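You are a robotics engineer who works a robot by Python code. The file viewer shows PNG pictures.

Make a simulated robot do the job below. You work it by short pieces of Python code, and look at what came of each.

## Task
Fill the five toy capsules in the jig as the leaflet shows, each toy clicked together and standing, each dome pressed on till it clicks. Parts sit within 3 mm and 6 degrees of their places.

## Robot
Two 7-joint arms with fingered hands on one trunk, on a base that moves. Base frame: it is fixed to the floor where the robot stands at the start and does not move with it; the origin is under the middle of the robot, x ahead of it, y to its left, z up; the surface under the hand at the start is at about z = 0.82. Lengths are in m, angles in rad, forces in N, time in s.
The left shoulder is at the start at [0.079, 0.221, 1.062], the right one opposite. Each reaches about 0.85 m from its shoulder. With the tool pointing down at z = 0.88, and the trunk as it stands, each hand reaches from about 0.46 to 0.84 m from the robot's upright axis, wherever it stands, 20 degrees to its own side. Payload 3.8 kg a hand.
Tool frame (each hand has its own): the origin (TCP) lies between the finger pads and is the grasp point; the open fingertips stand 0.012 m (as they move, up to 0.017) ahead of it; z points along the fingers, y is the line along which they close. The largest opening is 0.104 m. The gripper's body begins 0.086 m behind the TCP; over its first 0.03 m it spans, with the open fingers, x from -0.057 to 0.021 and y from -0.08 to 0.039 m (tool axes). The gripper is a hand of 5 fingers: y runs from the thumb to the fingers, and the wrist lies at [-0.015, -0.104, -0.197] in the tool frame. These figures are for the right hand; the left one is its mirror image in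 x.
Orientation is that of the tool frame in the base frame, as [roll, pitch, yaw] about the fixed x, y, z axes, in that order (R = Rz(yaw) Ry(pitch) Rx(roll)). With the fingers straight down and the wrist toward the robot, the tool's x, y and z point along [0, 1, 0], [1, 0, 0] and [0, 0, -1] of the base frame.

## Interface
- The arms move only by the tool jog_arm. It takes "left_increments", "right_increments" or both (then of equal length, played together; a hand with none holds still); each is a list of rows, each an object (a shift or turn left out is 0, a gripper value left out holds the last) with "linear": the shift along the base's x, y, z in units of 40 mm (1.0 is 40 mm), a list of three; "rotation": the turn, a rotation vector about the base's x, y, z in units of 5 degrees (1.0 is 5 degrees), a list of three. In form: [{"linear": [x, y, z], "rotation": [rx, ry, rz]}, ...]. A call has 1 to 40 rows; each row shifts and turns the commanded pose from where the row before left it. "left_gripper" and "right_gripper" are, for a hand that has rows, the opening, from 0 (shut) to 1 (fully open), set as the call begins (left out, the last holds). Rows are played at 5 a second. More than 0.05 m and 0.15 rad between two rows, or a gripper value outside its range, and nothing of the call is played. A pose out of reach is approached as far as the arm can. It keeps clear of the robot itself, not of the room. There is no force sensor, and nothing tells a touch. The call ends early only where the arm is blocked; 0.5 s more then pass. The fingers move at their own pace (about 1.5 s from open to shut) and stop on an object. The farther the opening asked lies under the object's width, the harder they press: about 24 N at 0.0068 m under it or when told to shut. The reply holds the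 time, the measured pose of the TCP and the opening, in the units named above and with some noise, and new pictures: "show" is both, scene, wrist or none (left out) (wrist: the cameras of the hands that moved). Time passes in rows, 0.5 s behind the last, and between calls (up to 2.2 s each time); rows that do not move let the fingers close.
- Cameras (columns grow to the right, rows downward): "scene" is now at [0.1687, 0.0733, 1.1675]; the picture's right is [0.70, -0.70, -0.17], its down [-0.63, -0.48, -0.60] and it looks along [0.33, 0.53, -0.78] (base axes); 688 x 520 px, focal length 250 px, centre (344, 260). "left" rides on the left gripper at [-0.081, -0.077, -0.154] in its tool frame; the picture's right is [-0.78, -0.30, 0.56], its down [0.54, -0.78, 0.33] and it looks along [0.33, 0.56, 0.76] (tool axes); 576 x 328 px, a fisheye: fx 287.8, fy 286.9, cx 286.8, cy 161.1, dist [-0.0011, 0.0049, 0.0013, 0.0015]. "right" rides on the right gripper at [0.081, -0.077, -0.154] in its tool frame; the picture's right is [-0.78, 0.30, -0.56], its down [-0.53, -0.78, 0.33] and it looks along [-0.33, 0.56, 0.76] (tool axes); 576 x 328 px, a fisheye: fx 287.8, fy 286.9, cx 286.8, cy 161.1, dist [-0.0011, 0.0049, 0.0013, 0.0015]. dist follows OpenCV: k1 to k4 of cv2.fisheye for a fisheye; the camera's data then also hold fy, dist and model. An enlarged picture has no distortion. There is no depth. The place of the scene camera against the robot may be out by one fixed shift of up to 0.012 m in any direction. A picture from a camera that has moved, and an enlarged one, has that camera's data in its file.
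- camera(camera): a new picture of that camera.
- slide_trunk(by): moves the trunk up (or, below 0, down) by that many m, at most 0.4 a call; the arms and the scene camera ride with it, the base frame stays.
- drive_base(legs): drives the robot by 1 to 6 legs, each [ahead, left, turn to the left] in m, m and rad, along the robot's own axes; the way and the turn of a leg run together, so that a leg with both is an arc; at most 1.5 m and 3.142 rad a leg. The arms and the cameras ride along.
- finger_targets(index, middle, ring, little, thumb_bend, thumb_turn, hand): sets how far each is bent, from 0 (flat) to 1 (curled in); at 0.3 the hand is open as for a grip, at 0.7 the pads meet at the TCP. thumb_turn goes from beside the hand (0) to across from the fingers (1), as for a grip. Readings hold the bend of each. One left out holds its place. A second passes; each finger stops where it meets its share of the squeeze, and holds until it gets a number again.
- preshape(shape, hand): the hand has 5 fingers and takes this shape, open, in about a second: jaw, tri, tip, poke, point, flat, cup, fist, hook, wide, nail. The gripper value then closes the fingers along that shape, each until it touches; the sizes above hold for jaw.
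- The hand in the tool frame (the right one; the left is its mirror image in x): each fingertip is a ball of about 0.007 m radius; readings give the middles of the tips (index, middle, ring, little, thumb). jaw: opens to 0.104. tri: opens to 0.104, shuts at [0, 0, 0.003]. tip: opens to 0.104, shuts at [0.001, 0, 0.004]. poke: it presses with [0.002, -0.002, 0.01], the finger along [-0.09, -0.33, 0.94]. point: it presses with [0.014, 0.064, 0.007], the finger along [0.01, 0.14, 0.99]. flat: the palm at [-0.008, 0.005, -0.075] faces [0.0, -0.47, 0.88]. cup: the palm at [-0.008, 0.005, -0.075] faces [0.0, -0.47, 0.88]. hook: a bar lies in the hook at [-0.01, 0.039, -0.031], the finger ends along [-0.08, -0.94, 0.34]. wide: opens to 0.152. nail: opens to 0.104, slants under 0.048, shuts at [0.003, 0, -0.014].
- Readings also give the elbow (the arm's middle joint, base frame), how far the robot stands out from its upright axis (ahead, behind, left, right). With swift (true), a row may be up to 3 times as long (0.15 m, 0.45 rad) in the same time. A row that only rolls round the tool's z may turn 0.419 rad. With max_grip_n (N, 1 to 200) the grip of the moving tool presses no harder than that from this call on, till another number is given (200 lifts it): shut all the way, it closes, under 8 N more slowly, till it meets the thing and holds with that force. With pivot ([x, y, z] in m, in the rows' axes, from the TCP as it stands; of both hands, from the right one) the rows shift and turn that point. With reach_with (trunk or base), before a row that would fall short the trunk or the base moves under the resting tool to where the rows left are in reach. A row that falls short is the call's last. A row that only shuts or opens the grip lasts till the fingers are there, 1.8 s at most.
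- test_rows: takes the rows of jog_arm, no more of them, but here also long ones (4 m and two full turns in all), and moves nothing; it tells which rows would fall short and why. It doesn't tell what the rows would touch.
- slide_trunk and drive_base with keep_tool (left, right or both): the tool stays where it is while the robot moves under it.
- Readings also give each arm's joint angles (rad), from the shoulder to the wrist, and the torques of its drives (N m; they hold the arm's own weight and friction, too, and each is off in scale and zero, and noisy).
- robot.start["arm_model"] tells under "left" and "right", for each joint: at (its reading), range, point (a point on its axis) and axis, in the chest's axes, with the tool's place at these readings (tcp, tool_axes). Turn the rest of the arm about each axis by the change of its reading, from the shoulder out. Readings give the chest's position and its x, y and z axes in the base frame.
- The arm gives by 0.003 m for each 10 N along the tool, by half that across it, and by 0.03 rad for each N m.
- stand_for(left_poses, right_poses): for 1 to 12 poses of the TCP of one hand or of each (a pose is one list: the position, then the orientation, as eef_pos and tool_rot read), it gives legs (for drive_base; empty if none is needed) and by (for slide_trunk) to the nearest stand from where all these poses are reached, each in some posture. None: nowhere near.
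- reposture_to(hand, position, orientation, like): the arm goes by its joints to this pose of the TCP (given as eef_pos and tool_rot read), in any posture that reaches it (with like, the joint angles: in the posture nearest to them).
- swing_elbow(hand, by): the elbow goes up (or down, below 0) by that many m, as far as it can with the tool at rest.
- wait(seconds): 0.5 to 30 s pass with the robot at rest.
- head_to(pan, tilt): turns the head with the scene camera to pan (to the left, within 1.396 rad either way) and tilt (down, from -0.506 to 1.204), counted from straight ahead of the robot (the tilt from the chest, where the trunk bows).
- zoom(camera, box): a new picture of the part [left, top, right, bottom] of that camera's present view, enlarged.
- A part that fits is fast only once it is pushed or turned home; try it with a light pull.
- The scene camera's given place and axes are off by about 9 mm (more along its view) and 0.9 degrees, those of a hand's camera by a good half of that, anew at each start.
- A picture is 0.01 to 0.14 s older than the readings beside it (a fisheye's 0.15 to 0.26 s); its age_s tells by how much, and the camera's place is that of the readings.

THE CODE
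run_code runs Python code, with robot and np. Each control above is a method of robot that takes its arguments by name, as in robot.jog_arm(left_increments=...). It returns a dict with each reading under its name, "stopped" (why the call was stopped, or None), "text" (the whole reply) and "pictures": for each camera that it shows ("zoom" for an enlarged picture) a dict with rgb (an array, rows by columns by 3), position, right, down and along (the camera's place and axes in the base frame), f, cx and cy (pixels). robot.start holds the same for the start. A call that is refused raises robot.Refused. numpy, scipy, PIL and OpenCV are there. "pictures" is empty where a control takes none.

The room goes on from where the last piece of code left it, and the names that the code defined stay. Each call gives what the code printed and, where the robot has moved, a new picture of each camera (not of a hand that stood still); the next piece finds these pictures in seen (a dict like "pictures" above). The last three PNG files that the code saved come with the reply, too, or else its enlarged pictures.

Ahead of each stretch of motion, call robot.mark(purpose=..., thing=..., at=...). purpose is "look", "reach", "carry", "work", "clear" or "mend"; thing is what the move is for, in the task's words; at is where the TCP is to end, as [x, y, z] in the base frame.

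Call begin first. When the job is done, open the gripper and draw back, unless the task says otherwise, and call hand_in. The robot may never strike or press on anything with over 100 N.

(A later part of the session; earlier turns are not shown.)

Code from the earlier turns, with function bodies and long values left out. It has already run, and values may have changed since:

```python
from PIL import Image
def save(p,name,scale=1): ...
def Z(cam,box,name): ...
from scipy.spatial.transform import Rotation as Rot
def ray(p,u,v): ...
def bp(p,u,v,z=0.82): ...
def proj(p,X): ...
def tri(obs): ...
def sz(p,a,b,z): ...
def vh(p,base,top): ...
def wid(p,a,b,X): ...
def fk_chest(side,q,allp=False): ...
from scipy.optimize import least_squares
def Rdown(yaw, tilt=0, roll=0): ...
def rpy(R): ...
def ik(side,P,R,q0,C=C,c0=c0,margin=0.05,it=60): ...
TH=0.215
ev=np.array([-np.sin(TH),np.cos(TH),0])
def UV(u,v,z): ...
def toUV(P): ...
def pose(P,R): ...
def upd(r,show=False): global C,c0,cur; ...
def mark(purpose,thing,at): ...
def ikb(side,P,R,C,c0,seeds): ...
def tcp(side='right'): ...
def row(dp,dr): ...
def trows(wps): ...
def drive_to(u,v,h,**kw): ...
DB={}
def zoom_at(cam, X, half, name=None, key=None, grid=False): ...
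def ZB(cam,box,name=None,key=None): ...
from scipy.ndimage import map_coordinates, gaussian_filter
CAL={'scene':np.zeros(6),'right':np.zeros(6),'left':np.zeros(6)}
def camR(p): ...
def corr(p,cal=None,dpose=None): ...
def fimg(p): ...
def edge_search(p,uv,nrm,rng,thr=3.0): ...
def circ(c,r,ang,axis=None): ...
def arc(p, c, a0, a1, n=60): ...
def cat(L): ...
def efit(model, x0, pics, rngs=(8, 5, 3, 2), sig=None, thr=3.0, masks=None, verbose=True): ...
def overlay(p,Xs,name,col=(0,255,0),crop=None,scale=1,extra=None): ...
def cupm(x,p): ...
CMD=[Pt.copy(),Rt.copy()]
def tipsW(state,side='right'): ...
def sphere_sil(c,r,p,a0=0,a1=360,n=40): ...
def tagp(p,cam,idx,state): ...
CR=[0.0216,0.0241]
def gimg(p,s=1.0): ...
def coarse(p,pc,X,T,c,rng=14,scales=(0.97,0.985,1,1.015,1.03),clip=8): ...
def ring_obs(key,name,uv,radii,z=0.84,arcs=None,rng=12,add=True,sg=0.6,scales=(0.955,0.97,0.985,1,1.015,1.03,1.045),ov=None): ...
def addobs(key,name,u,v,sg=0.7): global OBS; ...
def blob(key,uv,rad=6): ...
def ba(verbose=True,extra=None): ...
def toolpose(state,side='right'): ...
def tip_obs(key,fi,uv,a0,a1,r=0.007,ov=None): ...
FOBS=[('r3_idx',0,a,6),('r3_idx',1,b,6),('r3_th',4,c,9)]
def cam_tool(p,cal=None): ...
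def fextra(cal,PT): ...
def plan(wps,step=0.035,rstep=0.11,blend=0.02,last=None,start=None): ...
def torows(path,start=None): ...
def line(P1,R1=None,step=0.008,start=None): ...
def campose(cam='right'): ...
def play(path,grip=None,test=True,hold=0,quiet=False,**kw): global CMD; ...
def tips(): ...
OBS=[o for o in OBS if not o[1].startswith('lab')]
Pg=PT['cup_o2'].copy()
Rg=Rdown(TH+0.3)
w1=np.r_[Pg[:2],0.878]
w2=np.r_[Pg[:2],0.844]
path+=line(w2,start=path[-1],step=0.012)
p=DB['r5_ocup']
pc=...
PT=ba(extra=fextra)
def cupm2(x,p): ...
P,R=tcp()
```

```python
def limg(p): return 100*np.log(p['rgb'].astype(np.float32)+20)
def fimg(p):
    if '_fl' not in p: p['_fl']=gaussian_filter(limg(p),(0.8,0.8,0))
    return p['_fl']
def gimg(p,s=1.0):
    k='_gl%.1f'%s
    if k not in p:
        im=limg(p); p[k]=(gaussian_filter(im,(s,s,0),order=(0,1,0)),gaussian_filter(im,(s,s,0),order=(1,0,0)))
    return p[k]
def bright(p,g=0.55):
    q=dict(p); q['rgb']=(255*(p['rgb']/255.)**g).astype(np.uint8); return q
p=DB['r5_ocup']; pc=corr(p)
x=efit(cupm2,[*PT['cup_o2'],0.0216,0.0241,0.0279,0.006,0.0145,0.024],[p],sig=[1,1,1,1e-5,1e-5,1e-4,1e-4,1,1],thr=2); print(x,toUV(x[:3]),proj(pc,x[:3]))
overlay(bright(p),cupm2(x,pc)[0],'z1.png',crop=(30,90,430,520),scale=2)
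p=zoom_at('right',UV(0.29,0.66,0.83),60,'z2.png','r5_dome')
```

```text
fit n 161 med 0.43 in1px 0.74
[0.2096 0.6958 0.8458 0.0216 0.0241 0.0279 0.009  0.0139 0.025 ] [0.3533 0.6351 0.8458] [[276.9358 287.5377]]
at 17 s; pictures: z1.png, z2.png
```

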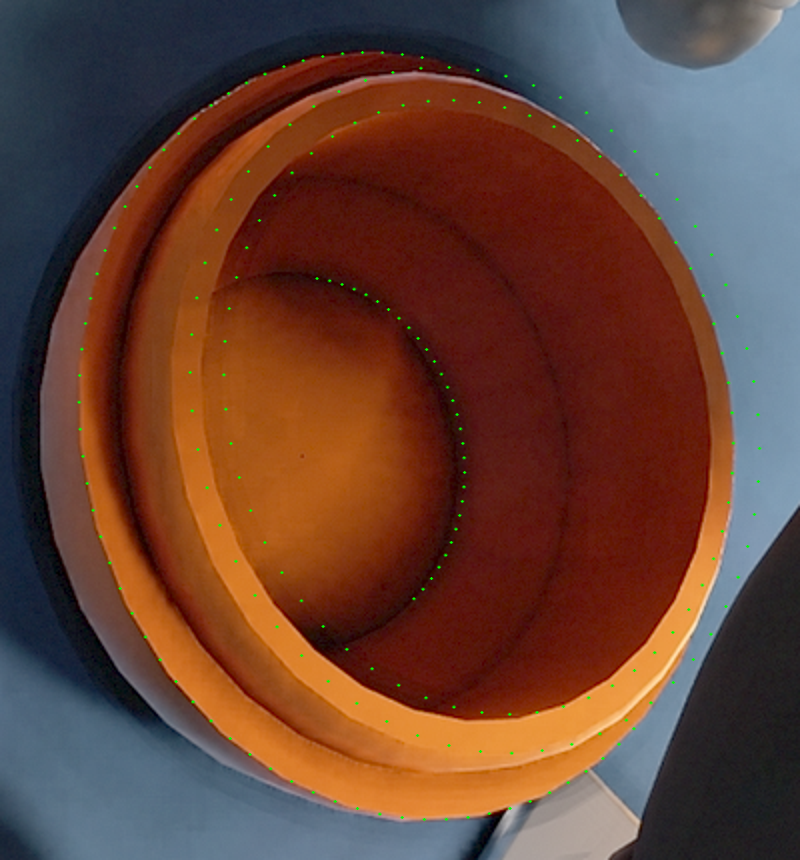

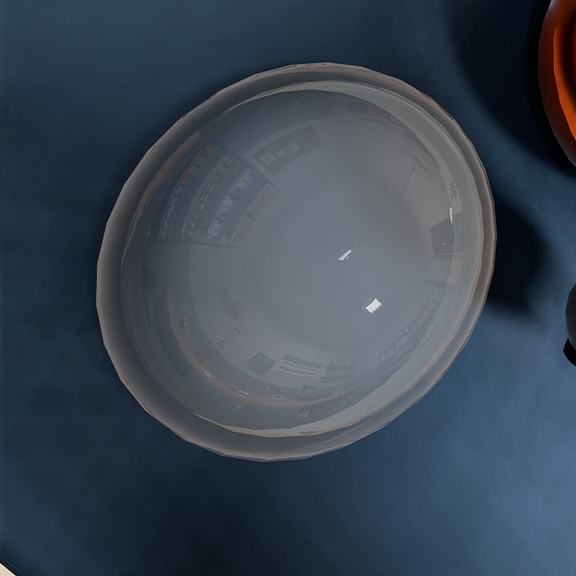

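```python
c=bp(pc,265.7,291.3,0.8445)
p=DB['r5_ocup']; pc=corr(p)
x=efit(cupm2,[*c,0.0216,0.0241,0.0279,0.006,0.0145,0.024],[p],sig=[1,1,1,1,1,1e-6,1,1,1],thr=2,rngs=(5,3,2)); print(x,toUV(x[:3]),proj(pc,x[:3]))
overlay(bright(p),cupm2(x,pc)[0],'z1.png',crop=(30,90,430,520),scale=2)
def w2t(p,X):
    pc=corr(p); ct=cam_tool(p); return ct['position']+camR(ct)@(camR(pc).T@(np.array(X)-pc['position']))
print('in tool',w2t(p,x[:3]))
print(proj(pc,x[:3]-[0,0,x[8]]), 'centre dot at',(30+302/2,90+456/2))
```

```text
fit n 215 med 0.28 in1px 0.93
[0.2098 0.6958 0.8426 0.0218 0.024  0.0279 0.006  0.0145 0.0237] [0.3534 0.635  0.8426] [[265.5386 291.2397]]
in tool [ 0.0009 -0.0008 -0.0008]
[[183.1746 317.8802]] centre dot at (181.0, 318.0)
at 17 s; pictures: z1.png
```

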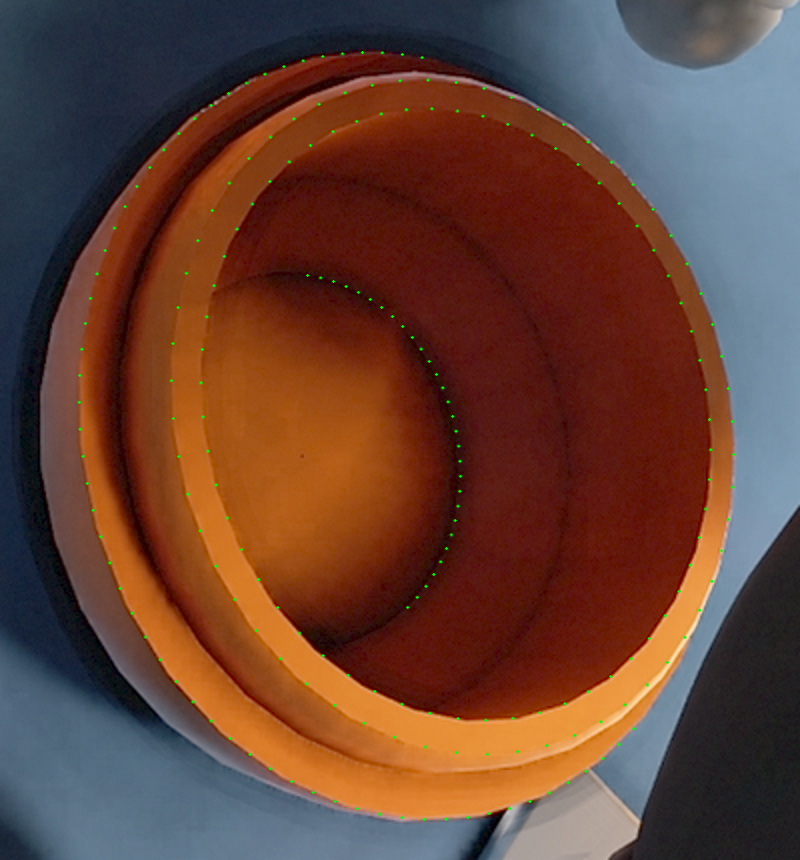

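```python
CUP=dict(ri=0.0218,ro=0.0240,rs=0.0279,ds=0.006,rf=0.0145,df=0.0239)
def axisR(a,b): return Rot.from_rotvec([a,b,0]).as_matrix()
def cup_model(x,p,floor=True):
    c=np.array(x[:3]); A=axisR(*x[3:5]) if len(x)>3 else np.eye(3); n=A[:,2]
    L=[circ(c,CUP['ri'],arc(p,c,0,354),A),circ(c,CUP['ro'],arc(p,c,0,354),A),circ(c-n*CUP['ds'],CUP['rs'],arc(p,c,-110,110),A)]
    if floor: L.append(circ(c-n*CUP['df'],CUP['rf'],arc(p,c,130,230,20),A))
    return cat(L)
def locate(p,model,c,rng=16,scales=(0.96,0.97,0.98,0.99,1,1.01,1.02,1.03,1.04),tilt=False,ov=None,sigr=None,rngs=(3,2,2),box=220,extra0=(),extrasig=()):
    pc=corr(p); c=np.array(c,float); e0=list(extra0)
    sc,cu,s=coarse(p,pc,*model(np.r_[c,[0,0] if (tilt or e0) else [],e0],pc),c,rng,scales,clip=6)
    o,d=ray(pc,*cu); c1=o+d*np.linalg.norm(c-o)/s
    x0=np.r_[c1,[0,0] if (tilt or e0) else [],e0]; sg=np.r_[[sigr or 1]*3,[1 if tilt else 1e-6]*(2 if (tilt or e0) else 0),list(extrasig)]
    x=efit(model,x0,[p],rngs=rngs,sig=sg,thr=1.5,verbose=False)
    e=np.concatenate([((proj(pc,model(x,pc)[0])-mm)*n).sum(1)[ok] for mm,n,ok in efit.obs]); N=len(efit.obs[0][2])
    msg='score %.2f in %d/%d uv %s'%(sc,(np.abs(e)<1).sum(),N,toUV(x[:3]))
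    if p['cam']=='right': msg+=' tool %s'%(w2t(p,x[:3])*1e3).round(1)
    if tilt: msg+=' tilt deg %s'%np.degrees(x[3:5]).round(1)
    if e0: msg+=' extra %s'%x[5:]
    print(msg)
    if ov:
        u,v=proj(pc,x[:3])[0]; overlay(bright(p,0.7),model(x,pc)[0],ov,crop=(u-box,v-box,u+box,v+box),scale=320/box)
    return x
def t2w(p,Xt):
    pc=corr(p); ct=cam_tool(p); return pc['position']+camR(pc)@(camR(ct).T@(np.array(Xt)-ct['position']))
def tmove(d): return CMD[0]+CMD[1]@np.array(d)
r=play([(tmove([0.0012,-0.0015,0.003]),CMD[1])],quiet=False)
r=play([],grip=0.0,hold=1,max_grip_n=8); tips()
p=zoom_at('right',tcp()[0],60,None,'r6_held')
x=locate(p,cup_model,t2w(p,[0,0.001,-0.004]),tilt=True,ov='z1.png')
```

```text
t 17.5 cmd [0.3525 0.6348 0.841 ] rd-cmd [ 0.8 -0.7 -0.8] cam-cmd [ 0.7 -0.1 -1.4] rot [ 5.  2. -3.] [ 4.  1. -4.] w 0.0743
t 19.0 cmd [0.3525 0.6348 0.841 ] rd-cmd [ 1.  -0.6 -0.5] cam-cmd [ 0.8 -0.1 -1.1] rot [ 4.  1. -7.] [ 4.  1. -4.] w 0.048
tips [[8.4, 29.5, 4.2], [-9.3, 30.7, 3.8], [-1.0, -34.2, 4.0]] bend [0.52, 0.53, 0.95, 0.96, 0.5, 1.0]
score 0.70 in 96/200 uv [0.3574 0.6302 0.8388] tool [-5.4  2.6  1.1] tilt deg [0.3 0.1]
at 19 s; pictures: scene, right, z1.png
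```

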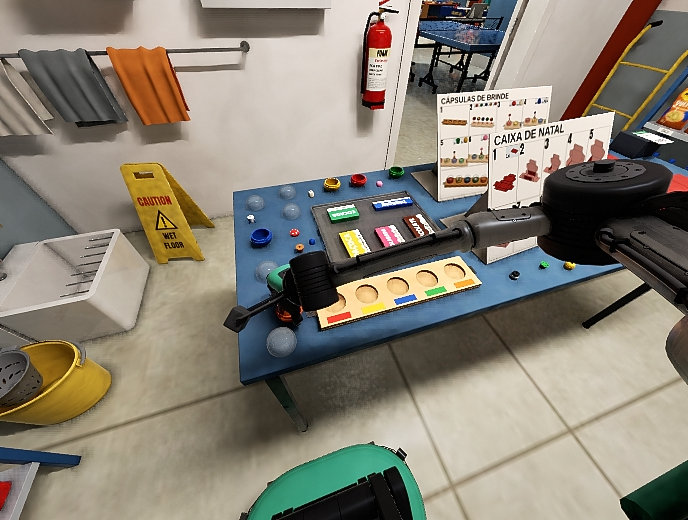

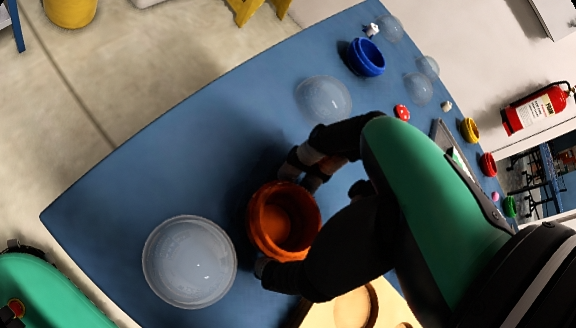

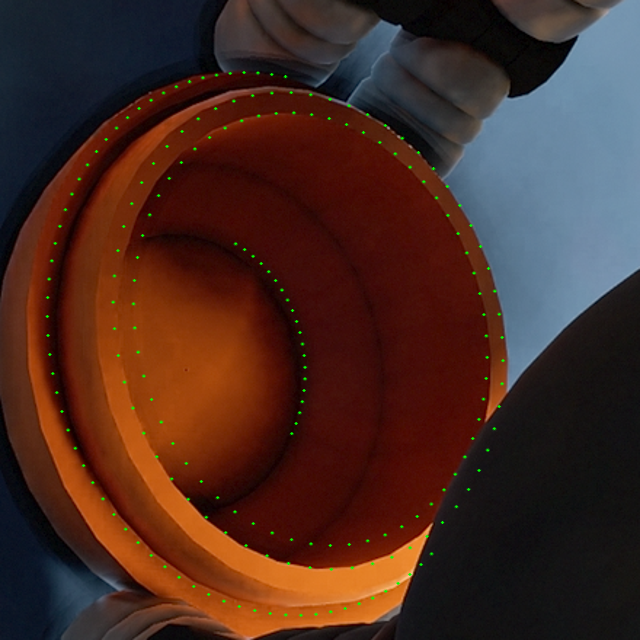

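```python
x=locate(p,cup_model,t2w(p,[0,-0.002,-0.004]),tilt=True,ov='z1.png',rng=30,rngs=(5,3,2,2),box=260)
```

```text
score 0.87 in 167/200 uv [0.3519 0.6326 0.8455] tool [-1.5 -2.  -5.6] tilt deg [ 0.2 -0.3]
at 19 s; pictures: z1.png
```

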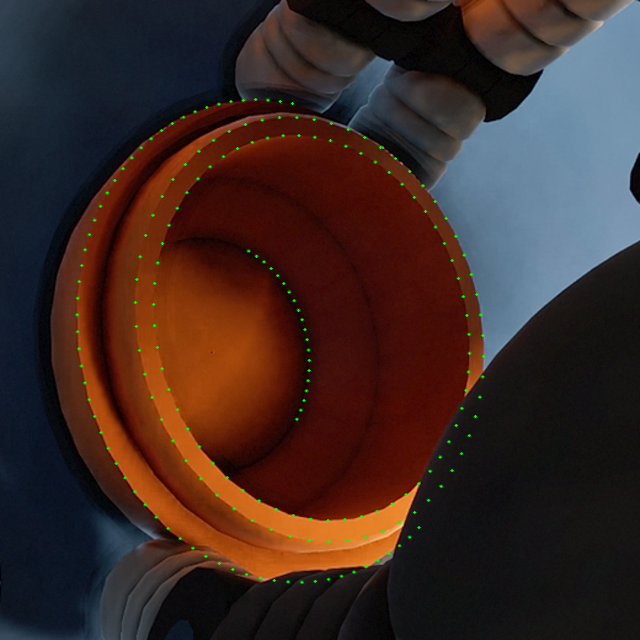

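```python
HELD=w2t(p,x[:3])
def seg(a,b,n=8):
    t=np.linspace(0.12,0.88,n)[:,None]; a=np.array(a);b=np.array(b); return a+(b-a)*t,np.tile((b-a)/np.linalg.norm(b-a),(n,1))
def jig_axes(J): return np.array([np.cos(J[3]),np.sin(J[3]),0]),np.array([-np.sin(J[3]),np.cos(J[3]),0])
def hole(i,J=None):
    J=JIG if J is None else J; a,b=jig_axes(J); return np.array(J[:3])+b*(2-i)*J[4]
def label(i,J):
    a,b=jig_axes(J); c=hole(i,J)-a*J[6]; return [c+a*J[7]*s+b*J[8]*t for s,t in ((1,1),(1,-1),(-1,-1),(-1,1))]
def jig_model(J,p,holes=range(5)):
    L=[]
    for i in holes:
        c=hole(i,J); L.append(circ(c,J[5],arc(p,c,0,350,36)))
        q=label(i,J); L+=[seg(q[k],q[(k+1)%4],8 if k%2==0 else 4) for k in range(4)]
    return cat(L)
pl,prr=DB['s3_jigL'],DB['s3_jigR']
h0=bp(corr(pl),206,344,0.833);h4=bp(corr(prr),452,217,0.833); print(toUV(h0),toUV(h4))
q=[bp(corr(pl),*u,0.833) for u in [(161,435.5),(300.5,398.5),(314,435.5),(172,475)]]; print([toUV(a-h0) for a in q])
d=h0-h4
J0=[*(h0+h4)/2,np.arctan2(d[1],d[0])-np.pi/2,np.linalg.norm(d)/4,0.026,np.linalg.norm(np.mean(q,0)-h0),np.linalg.norm(q[0]-q[3])/2,np.linalg.norm(q[0]-q[1])/2]
JIG=efit(jig_model,J0,[pl,prr],sig=[1,1,1e-6,1,1,1,1,1,1],rngs=(4,3,2)); print(JIG,[toUV(hole(i)) for i in range(5)])
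overlay(prr,jig_model(JIG,corr(prr))[0],'z1.png')
def tcp_for(Xw,R,held=None): return np.array(Xw)-R@(HELD if held is None else held)
Rp=Rdown(TH-0.1); H=hole(4)
Pp=tcp_for([H[0],H[1],0.833+0.028+0.018],Rp)
mark('carry','orange capsule cup',tcp_for([H[0],H[1],0.851],Rp))
path=plan([(CMD[0]+[0,0,0.025],CMD[1]),(CMD[0]+[0,0,0.05]-ev*0.03,CMD[1]),(Pp+[0,0,0.017]+ev*0.03,Rp),(Pp,Rp)])
r=play(path); tips()
p=zoom_at('right',H+[0,0,0.02],85,'z2.png','r7_hole')
p=zoom_at('scene',H+[0,0,0.02],43,'z3.png','s7_hole')
```

```text
[0.342  0.5393 0.833 ] [0.3422 0.2389 0.833 ]
[array([-0.0305,  0.0245,  0.    ]), array([-0.0307, -0.0253,  0.    ]), array([-0.0456, -0.0252,  0.    ]), array([-0.0458,  0.0247,  0.    ])]
fit n 370 med 0.17 in1px 0.99
[0.2516 0.453  0.833  0.2157 0.0751 0.0255 0.0385 0.0076 0.0251] [array([0.3424, 0.5391, 0.833 ]), array([0.3424, 0.464 , 0.833 ]), array([0.3425, 0.3889, 0.833 ]), array([0.3425, 0.3138, 0.833 ]), array([0.3426, 0.2387, 0.833 ])]
t 22.3 cmd [0.3447 0.24   0.8734] rd-cmd [ 1.  -0.7  0.3] cam-cmd [ 1.  -2.6 -0.8] rot [ 1. -1. -1.] [ 1.  1. -1.] w 0.0457
tips [[9.4, 28.9, 3.1], [-9.2, 29.3, 4.4], [-1.1, -32.1, 2.9]] bend [0.53, 0.53, 1.0, 1.0, 0.52, 1.0]
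at 22 s; pictures: scene, right, z1.png, z2.png, z3.png
```

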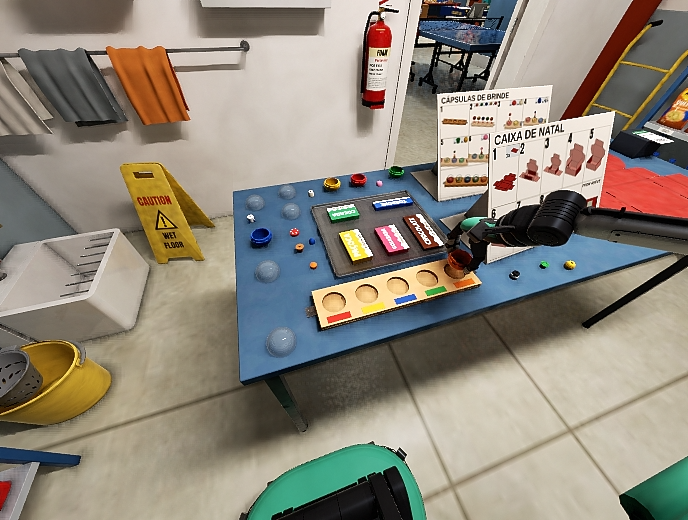

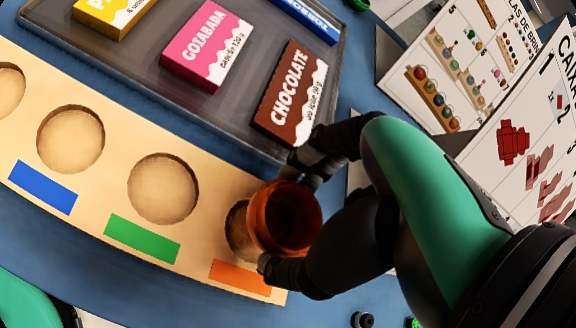

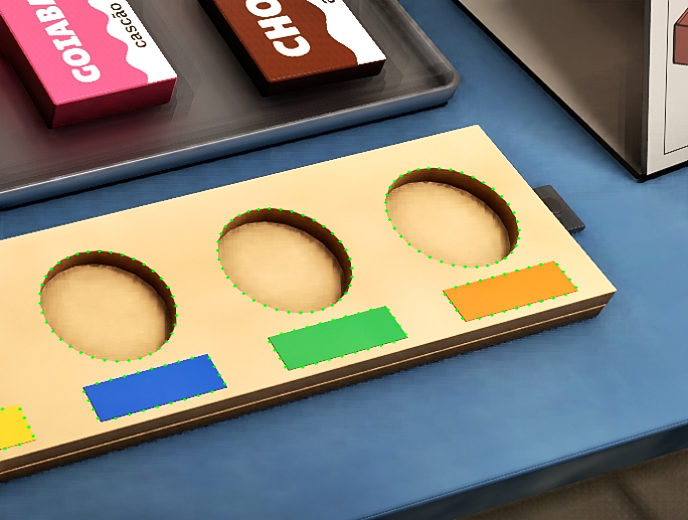

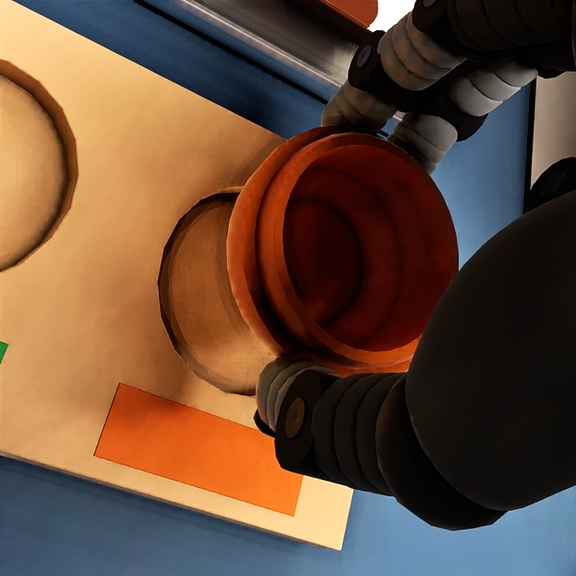

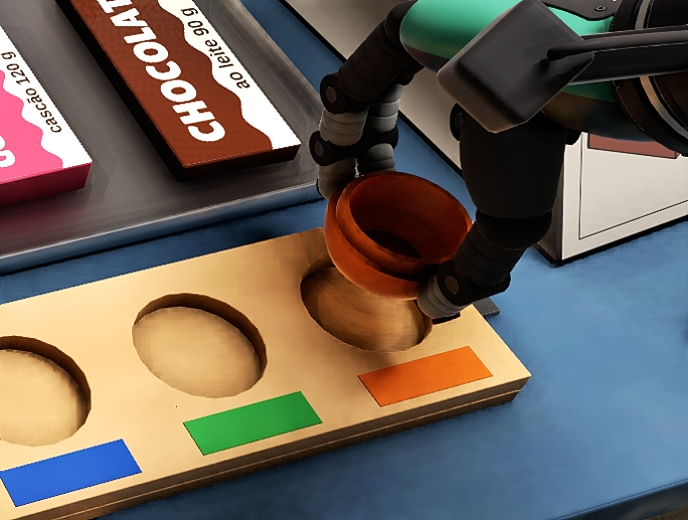

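```python
JIG[4]=0.075; JIG[7]=0.0075; JIG[8]=0.025
def jig_pose(pics,holes=range(5),ov=None,rot=0.02,about=None):
    """fit a rigid shift/turn of the jig in these pictures; returns function hole->point as this camera state sees it"""
    piv=hole(2) if about is None else about
    def tf(x,X): return (np.array(X)-piv)@Rot.from_rotvec(x[3:6]).as_matrix().T+piv+x[:3]
    def m(x,p):
        X,T=jig_model(JIG,p,holes); return tf(x,X),T
    p=pics[0]; pc=corr(p); X,T=m(np.zeros(6),pc); uv=proj(pc,X); H_,W_=p['rgb'].shape[:2]
    ins=(uv[:,0]>5)&(uv[:,0]<W_-5)&(uv[:,1]>5)&(uv[:,1]<H_-5); c=X[ins].mean(0)
    sc,cu,s=coarse(p,pc,X[ins],T[ins],c,20,(0.98,0.99,1,1.01,1.02)); o,d=ray(pc,*cu); c1=o+d*np.linalg.norm(c-o)/s
    x=efit(m,np.r_[c1-c,0,0,0],pics,sig=[1,1,1,rot,rot,rot],rngs=(5,3,2,2),thr=3)
    print('jig shift',(toUV(x[:3])*1e3).round(1),'rot mrad',(x[3:]*1e3).round(1))
    if ov: overlay(p,m(x,pc)[0],ov)
    return lambda X: tf(x,X)
pw=ZB('right',[0,90,290,310],None,'r7_wide')
f=jig_pose([pw,DB['r7_hole']],ov='z1.png',about=hole(4))
p=zoom_at('right',tcp()[0],60,None,'r7_held')
x=locate(p,cup_model,t2w(p,HELD),tilt=True,ov='z2.png',rng=30,rngs=(5,3,2,2),box=260)
print('cup - hole (hand cam)',toUV(x[:3]-f(hole(4))))
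fs=jig_pose([DB['s7_hole']],rot=1e-4)
xs=locate(DB['s7_hole'],cup_model,x[:3],tilt=True,ov='z3.png',rng=20,box=120)
print('cup - hole (scene)',toUV(xs[:3]-fs(hole(4))))
```

```text
fit n 271 med 0.16 in1px 0.94
jig shift [-2.2  0.4  3.2] rot mrad [-2.9  1.3  1.2]
score 0.85 in 170/200 uv [0.3452 0.2356 0.8787] tool [-1.9 -0.4 -6.1] tilt deg [ 0.6 -0.5]
cup - hole (hand cam) [ 0.0048 -0.0038  0.0425]
fit n 166 med 0.29 in1px 0.96
jig shift [-0. -0.  0.] rot mrad [-0. -0.  0.]
score 0.88 in 155/200 uv [0.3499 0.2312 0.8729] tilt deg [ 1.2 -0.3]
cup - hole (scene) [ 0.0073 -0.0077  0.0399]
at 22 s; pictures: z1.png, z2.png, z3.png
```

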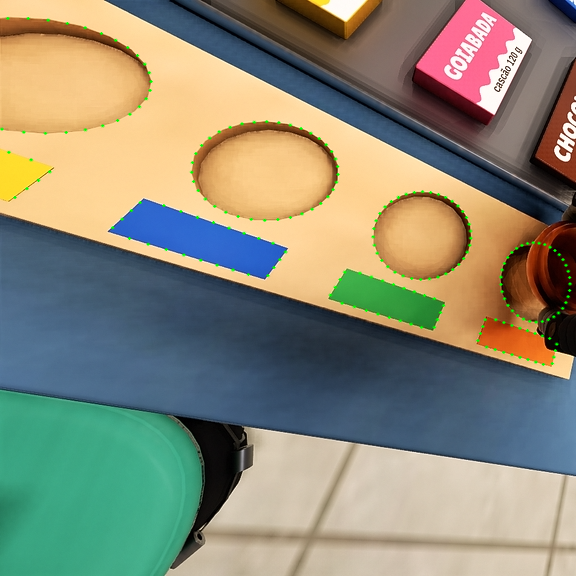

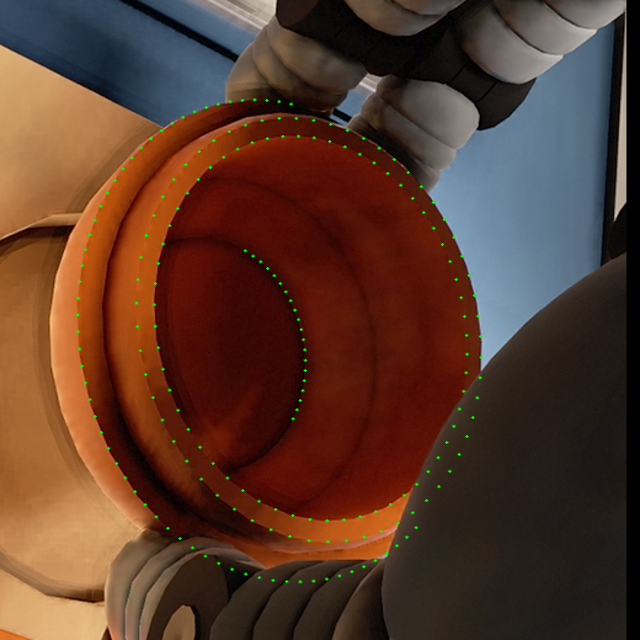

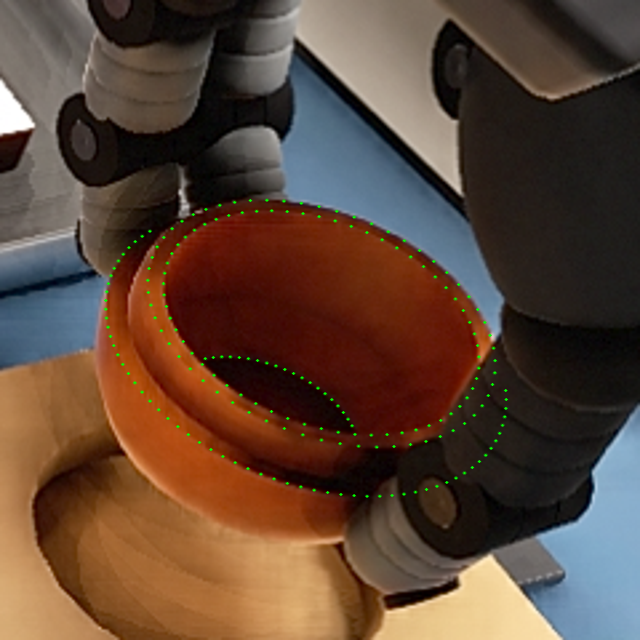

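```python
HELD=w2t(p,x[:3])
pg=zoom_at('right',hole(3),60,'z1.png','r7_green'); pc=corr(pg)
fg=jig_pose([pg],about=hole(3),rot=1e-4)
for d0 in (0.008,0.010):
    m=lambda x,p: circ(fg(hole(3))-[0,0,x[0]],JIG[5],arc(p,hole(3),130,230,40))
    print(efit(m,[d0],[pg],rngs=(5,3,2)))
ps=DB['s3_jigL']; pc=corr(ps)
c=bp(pc,129,499,0.833); print(toUV(c-hole(0)))
for uv in ((133,519),):
    o,d=ray(pc,*uv); t=np.dot((c-o)[:2],d[:2])/np.dot(d[:2],d[:2]); print('thick',0.833-(o+t*d)[2])
ps=DB['s3_jigR']; pc=corr(ps); c=bp(pc,616,292,0.833); print(toUV(c-hole(4)))
for uv in ((606,304),(600,313)):
    o,d=ray(pc,*uv); t=np.dot((c-o)[:2],d[:2])/np.dot(d[:2],d[:2]); print('thick',0.833-(o+t*d)[2])
Image.fromarray(DB['r4_far']['rgb']).crop((50,110,270,290)).resize((880,720),Image.BICUBIC).save('z2.png')
```

```text
fit n 67 med 0.35 in1px 0.88
jig shift [-2.2  0.5  2.8] rot mrad [-0.  0.  0.]
fit n 38 med 0.32 in1px 0.89
[0.0087]
fit n 38 med 0.33 in1px 0.89
[0.0087]
[-0.0504  0.0409 -0.    ]
thick 0.01450674584894096
[-0.0506 -0.0387 -0.    ]
thick 0.008099705532047086
thick 0.013884881575309982
at 22 s; pictures: z1.png, z2.png
```

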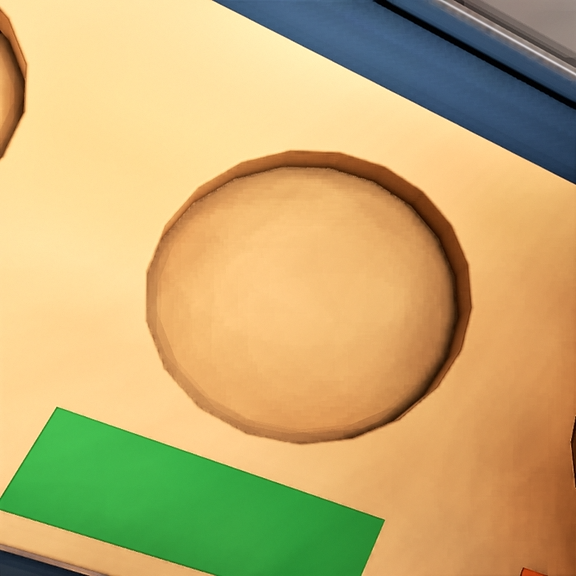

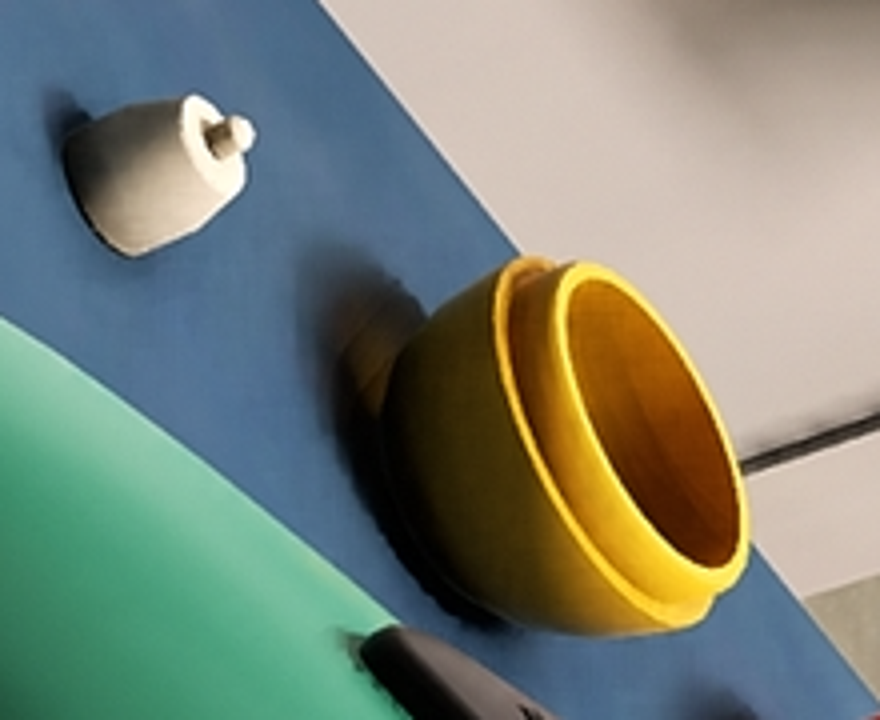

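```python
for k in CUP: CUP[k]*=0.97
# object based bundle adjustment: observations are image points of known local points of an object
BO={}   # (key,obj) -> (local pts, uv, sigma)
CUPP=np.array([[1,0,0],[-1,0,0],[0,1,0],[0,-1,0]])*0.0233
def add_cup(key,name,c0_,rng=14,sg=0.5,ov=None):
    p=DB[key]; pc=corr(p); x=locate(p,lambda x,pp:cup_model(x,pp,False),c0_,rng=rng,ov=ov,box=120)
    BO[(key,name)]=(CUPP,proj(pc,x[:3]+CUPP),sg); return x
def add_pt(key,name,u,v,sg=0.6): BO[(key,name)]=(np.zeros((1,3)),np.array([[u,v]]),sg)
def add_jig(key,f,sg=0.5):
    p=DB[key]; pc=corr(p); a,b=jig_axes(JIG)
    W=np.array([hole(i)+a*s for i in range(5) for s in (0.02,-0.04)]); uv=proj(pc,f(W)); H_,W_=p['rgb'].shape[:2]
    ins=(uv[:,0]>-20)&(uv[:,0]<W_+20)&(uv[:,1]>-20)&(uv[:,1]<H_+20); loc=np.c_[(W-hole(2))@a,(W-hole(2))@b,np.zeros(len(W))]
    BO[(key,'jig')]=(loc[ins],uv[ins],sg)
for key,name,u,v,sg in OBS:
    if name.startswith('cup'):
        o,d=ray(corr(DB[key]),u,v); print(key,name,end=' '); add_cup(key,name,bp(corr(DB[key]),u,v,0.848),rng=6,sg=1.0 if key in('r3_idx','r5_left','r4_ocup') else 0.5)
    else: add_pt(key,name,u,v,sg)
for k in ('s3_jigL','s3_jigR','s7_hole','r7_wide'): add_jig(k,jig_pose([DB[k]]))
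OBJ={n:np.array(PT[n]) for n in PT}
GP=dict(sc=1.0,sj=1.0,zr=0.848,yaw=JIG[3]); OBJ['jig']=hole(2)
HOBS=[]
def ba2(verbose=True):
    global JIG
    names=sorted({k[1] for k in BO if k[1] in OBJ}); ob=[k for k in BO if k[1] in names]
    grp=sorted({(DB[k[0]]['cam'],DB[k[0]]['idx']) for k in ob}); cams=['scene','right']; G=list(GP)
    base={k[0]:{a:b for a,b in DB[k[0]].items() if a[0]!='_' and a!='rgb'} for k in ob}; Rk={k:camR(DB[k]) for k in base}
    o1=12+len(G); o2=o1+6*len(grp)
    x0=np.r_[CAL['scene'],CAL['right'],[GP[g] for g in G],np.concatenate([ba2.dp.get(g,np.zeros(6)) for g in grp]),np.ravel([OBJ[n] for n in names])]
    def res(x,det=False):
        g=dict(zip(G,x[12:o1])); Xs=dict(zip(names,x[o2:].reshape(-1,3))); out=[];D=[]; pcs={}
        dRs=Rot.from_rotvec(x[o1:o2].reshape(-1,6)[:,3:]).as_matrix(); cR={c:Rot.from_rotvec(x[6*i+3:6*i+6]).as_matrix() for i,c in enumerate(cams)}
        for k,p in base.items():
            gi=grp.index((p['cam'],p['idx'])); R=Rk[k]; pos=np.array(p['position'])+R@x[6*cams.index(p['cam']):][:3]; R=dRs[gi]@R@cR[p['cam']]
            pos=pos+x[o1+6*gi:][:3]
            pcs[k]=dict(p,position=pos,right=R[:,0],down=R[:,1],along=R[:,2])
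        cy,sy=np.cos(g['yaw']),np.sin(g['yaw']); Rj=np.array([[cy,-sy,0],[sy,cy,0],[0,0,1]])
        for k,n in ob:
            loc,uv,sg=BO[(k,n)]; X=Xs[n]+(loc@Rj.T*g['sj'] if n=='jig' else loc*g['sc'])
            e=proj(pcs[k],X)-uv; out.append(e.ravel()/sg); D.append((k,n,e))
        if det: return D
        out.append(x[:12]/np.r_[[.008,.008,.014],[.011]*3,[.004]*3,[.006]*3])
        out.append(x[o1:o2]/np.concatenate([[.0008]*3+[.002]*3 for _ in grp]))
        out.append(np.array([(Xs[n][2]-g['zr'])/0.0001 for n in names if n.startswith('cup')]+[(g['sj']-1)/0.02,(g['sc']-1)/0.05]))
        out.append(fextra(x[6:12],None))
        return np.concatenate(out)
    s=least_squares(res,x0,x_scale=1e-3,loss='soft_l1',f_scale=2.0); x=s.x
    CAL['scene']=x[:6].copy();CAL['right']=x[6:12].copy(); GP.update(zip(G,x[12:o1])); sd=np.sqrt(np.diag(np.linalg.inv(s.jac.T@s.jac)))
    OBJ.update(zip(names,x[o2:].reshape(-1,3).copy())); ba2.dp={g:x[o1+6*i:o1+6*i+6].copy() for i,g in enumerate(grp)}
    JIG[:3]=OBJ['jig']; JIG[3]=GP['yaw']
    print('cost',round(2*s.cost,1),'nres',len(s.fun),'npar',len(x)); print({g:(round(GP[g],4),round(sd[12+i],4)) for i,g in enumerate(G)})
    for i,c in enumerate(cams): print(c,CAL[c],'sd',sd[6*i:6*i+6])
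    if verbose:
        for k,n,e in res(x,True):
            if np.abs(e).max()>1.5: print('  res',k,n,np.abs(e).max().round(1))
        for i,n in enumerate(names): print(n,toUV(OBJ[n]),sd[o2+3*i:][:3])
        for g in grp: print(g,(ba2.dp[g]*1e3).round(1))
ba2.dp={}
ba2()
```

```text
r2_ocup cup_o score 0.97 in 167/180 uv [0.3775 0.6867 0.8558] tool [ 31.8 -88.4 361.9]
s2_ocup cup_o score 0.98 in 164/180 uv [0.3681 0.6849 0.8559]
r3_ocup cup_o score 0.98 in 169/180 uv [0.3737 0.688  0.852 ] tool [-1.3 11.9 98. ]
r2_toys cup_b score 0.98 in 160/180 uv [0.5888 0.6692 0.8566] tool [ 14.6 123.  360.5]
s2_toys cup_b score 0.99 in 169/180 uv [0.5795 0.6683 0.8563]
r3_idx cup_b score 0.76 in 133/180 uv [0.5846 0.6708 0.8531] tool [-59.5 215.3  96.1]
s2_far cup_y score 0.99 in 170/180 uv [0.7727 0.4243 0.8567]
s2_far cup_r score 1.00 in 154/180 uv [0.7784 0.33   0.854 ]
s2_far cup_g score 1.00 in 153/180 uv [0.794  0.182  0.8528]
r0_far cup_r score 0.99 in 148/180 uv [0.7833 0.3192 0.8557] tool [470.4 140.  241.1]
r4_left cup_b score 0.94 in 157/180 uv [0.5844 0.671  0.8519] tool [-55.3 199.5  30.9]
r4_ocup cup_o2 score 0.75 in 130/180 uv [0.3529 0.6366 0.8498] tool [-43.4 -34.3  33.6]
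s4_ocup cup_o2 score 0.99 in 164/180 uv [0.3472 0.6339 0.8551]
r4_far cup_y score 1.00 in 144/180 uv [0.7801 0.4252 0.8518] tool [-335.   342.8   29.9]
r4_far cup_r score 1.00 in 150/180 uv [0.7831 0.3312 0.8513] tool [-427.8  327.1   30. ]
r5_ocup cup_o2 score 0.95 in 168/180 uv [0.3506 0.6367 0.8472] tool [ 3.3 -3.  -5.4]
r5_left cup_b score 0.97 in 177/180 uv [0.5823 0.6706 0.8487] tool [-31.5 228.5  -7. ]
r5_far cup_r score 1.00 in 150/180 uv [0.7815 0.3304 0.8476] tool [-414.9  320.4   -7.3]
r5_far cup_y score 1.00 in 141/180 uv [0.7787 0.4245 0.848 ] tool [-324.1  345.    -7.4]
fit n 181 med 0.3 in1px 0.93
jig shift [0. 0. 0.] rot mrad [-0. -0. -0.]
fit n 192 med 0.26 in1px 1.0
jig shift [-0. -0.  0.] rot mrad [0. 0. 0.]
fit n 166 med 0.29 in1px 0.96
jig shift [-0. -0.  0.] rot mrad [-0. -0.  0.]
fit n 210 med 0.14 in1px 0.95
jig shift [-2.3  0.4  2.8] rot mrad [-2.   2.4  1.2]
cost 39.1 nres 303 npar 103
{'sc': (np.float64(1.0187), np.float64(0.0023)), 'sj': (np.float64(0.9965), np.float64(0.0031)), 'zr': (np.float64(0.8464), np.float64(0.0013)), 'yaw': (np.float64(0.2147), np.float64(0.0018))}
scene [-0.0009 -0.0028  0.0185  0.0029 -0.0059  0.0115] sd [0.0012 0.0011 0.0016 0.0018 0.0018 0.0016]
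right [ 0.0019 -0.0031  0.0011 -0.0078 -0.0082 -0.0028] sd [0.0004 0.0005 0.0013 0.0014 0.0012 0.0011]
cake [0.5278 0.5791 0.8341] [0.0012 0.0007 0.0015]
cup_b [0.5905 0.6693 0.8465] [0.0012 0.0007 0.0013]
cup_o [0.3751 0.6869 0.8464] [0.001  0.0006 0.0013]
cup_o2 [0.3531 0.635  0.8464] [0.0009 0.0006 0.0013]
cup_r [0.789  0.3249 0.8464] [0.0015 0.0009 0.0013]
cup_y [0.7875 0.4195 0.8464] [0.0015 0.0008 0.0013]
jig [0.3405 0.3899 0.8365] [0.0012 0.0009 0.0016]
rocket [0.6879 0.6923 0.8346] [0.0014 0.0007 0.0014]
tab_FL [0.2419 0.7406 0.818 ] [0.001  0.0008 0.0026]
('right', -1) [ 0.2 -0.4 -0.4 -2.3 -0.1 -0.8]
('right', 2) [-0.5  0.2  0.3  0.7  1.3  1.3]
('right', 4) [-0.3 -0.1 -0.6  0.3  0.3  0.7]
('right', 5) [-0.5  0.2 -0.2  0.3  1.  -0.9]
('right', 6) [ 0.9 -0.5  1.6 -0.4 -0.6  0.1]
('right', 9) [ 0.3  0.7 -0.3  1.  -0.4 -1.2]
('scene', 2) [ 0.4  0.4 -0.2 -0.3  0.6 -0.5]
('scene', 4) [-0.3 -0.3  0.3  0.4 -0.5  0. ]
('scene', 5) [ 0.   0.1 -0.1  0.2  0.2  0.5]
('scene', 9) [-0.1 -0.2  0.1  0.  -0.4 -0.1]
at 22 s; pictures: none, as the robot has not moved
```

```python
p=ZB('scene',[290,280,404,366],None,'s7_L'); pc=corr(p); f=jig_pose([p],rot=1e-4); a,b=jig_axes(JIG)
c=f(hole(0))-a*0.0505+b*0.040; c2=f(hole(0))+a*0.04+b*0.04
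X=np.vstack([np.linspace(c,c-b*0.1,30)-[0,0,d] for d in (0,0.008,0.014)]+[np.linspace(c,c2,30)])
u,v=proj(pc,c)[0]
overlay(bright(p),X,'z1.png',crop=(u-60,v-80,u+160,v+70),scale=4)
p=DB['r4_far']; pc=corr(p); x=locate(p,lambda x,pp:cup_model(x,pp,False),OBJ['cup_y'],rng=8)
X=np.vstack([circ(x[:3]-[0,0,0.027],r_,arc(p,x[:3],-100,100,30))[0] for r_ in (0.017,)]+[cup_model(x,pc,False)[0]])
overlay(bright(p,0.45),X,'z2.png',crop=(120,150,260,290),scale=6)
```

```text
fit n 151 med 0.33 in1px 0.98
jig shift [-0.  0. -0.] rot mrad [-0. -0.  0.]
score 1.00 in 139/180 uv [0.7804 0.4248 0.8504] tool [-335.4  342.9   31.3]
at 22 s; pictures: z1.png, z2.png
```

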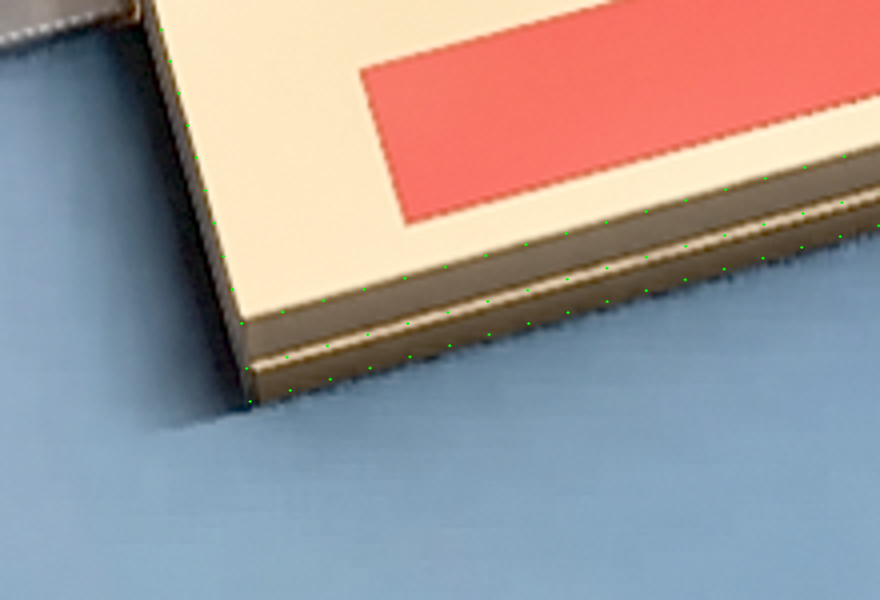

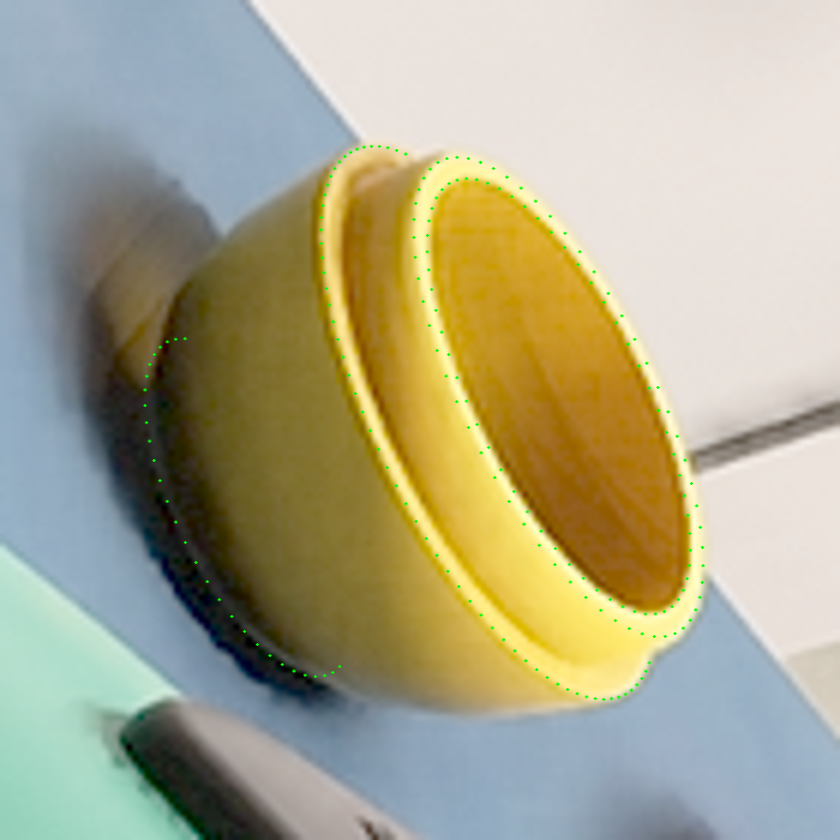

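```python
for k in CUP: CUP[k]*=1.0175
CUPP=CUPP*1.0175
for k in BO:
    if k[1].startswith('cup'): BO[k]=(CUPP,)+BO[k][1:]
GP['sc']=1.0; print(CUP)
f=jig_pose([DB['r7_wide'],DB['r7_hole']],about=hole(4))
p=DB['r7_held']; x=locate(p,cup_model,t2w(p,HELD),tilt=True,rng=20,rngs=(5,3,2,2)); HELD=w2t(p,x[:3])
d=x[:3]-f(hole(4)); print(toUV(d))
P1=CMD[0]-np.r_[d[:2],0]; P2=P1-[0,0,d[2]-0.018-0.003]
path=[(P1-[0,0,0.006],CMD[1])]; path+=line(P2,start=path[-1],step=0.008)
r=play(path); tips()
def cup_vs_hole(i,tag,ov=True):
    global HELD
    pw=ZB('right',[0,60,290,320],None,tag+'_wide'); ph=zoom_at('right',hole(i)+[0,0,0.01],85,None,tag+'_hole')
    f=jig_pose([pw,ph],about=hole(i),ov='z1.png' if ov else None)
    p=zoom_at('right',tcp()[0],60,None,tag+'_held'); x=locate(p,cup_model,t2w(p,HELD),tilt=True,rng=24,rngs=(5,3,2,2),ov='z2.png' if ov else None,box=260); HELD=w2t(p,x[:3])
    d=x[:3]-f(hole(i)); print('cup - hole mm',(toUV(d)*1e3).round(1)); return d,f
d,f=cup_vs_hole(4,'r8')
p=zoom_at('scene',hole(4),43,'z3.png','s8_hole')
```

```text
{'ri': 0.021516055, 'ro': 0.0236874, 'rs': 0.027536602500000004, 'ds': 0.00592185, 'rf': 0.014311137500000001, 'df': 0.0235887025}
fit n 273 med 0.16 in1px 0.93
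jig shift [-0.1 -0.5 -0.2] rot mrad [-2.3  4.5  1.7]
score 0.85 in 170/200 uv [0.3444 0.2368 0.8807] tool [-0.8 -1.3 -8.2] tilt deg [ 0.6 -0.3]
[ 0.0041 -0.0027  0.0444]
t 23.6 cmd [0.3406 0.2427 0.85  ] rd-cmd [ 0.3  0.4 -1.2] cam-cmd [ 0.  -1.8 -0.4] rot [ 0. -2. -1.] [-1.  1. -3.] w 0.0456
tips [[9.4, 28.9, 3.1], [-9.2, 29.3, 4.4], [0.3, -32.1, 2.9]] bend [0.53, 0.53, 1.0, 1.0, 0.52, 1.0]
fit n 264 med 0.16 in1px 0.86
jig shift [-0.4 -0.7  0.6] rot mrad [2.7 5.1 1.5]
score 0.85 in 166/200 uv [0.3393 0.2407 0.8577] tool [-0.3 -1.4 -8.1] tilt deg [ 0.5 -0.5]
cup - hole mm [-0.8  1.4 20.6]
at 24 s; pictures: scene, right, z1.png, z2.png, z3.png
```

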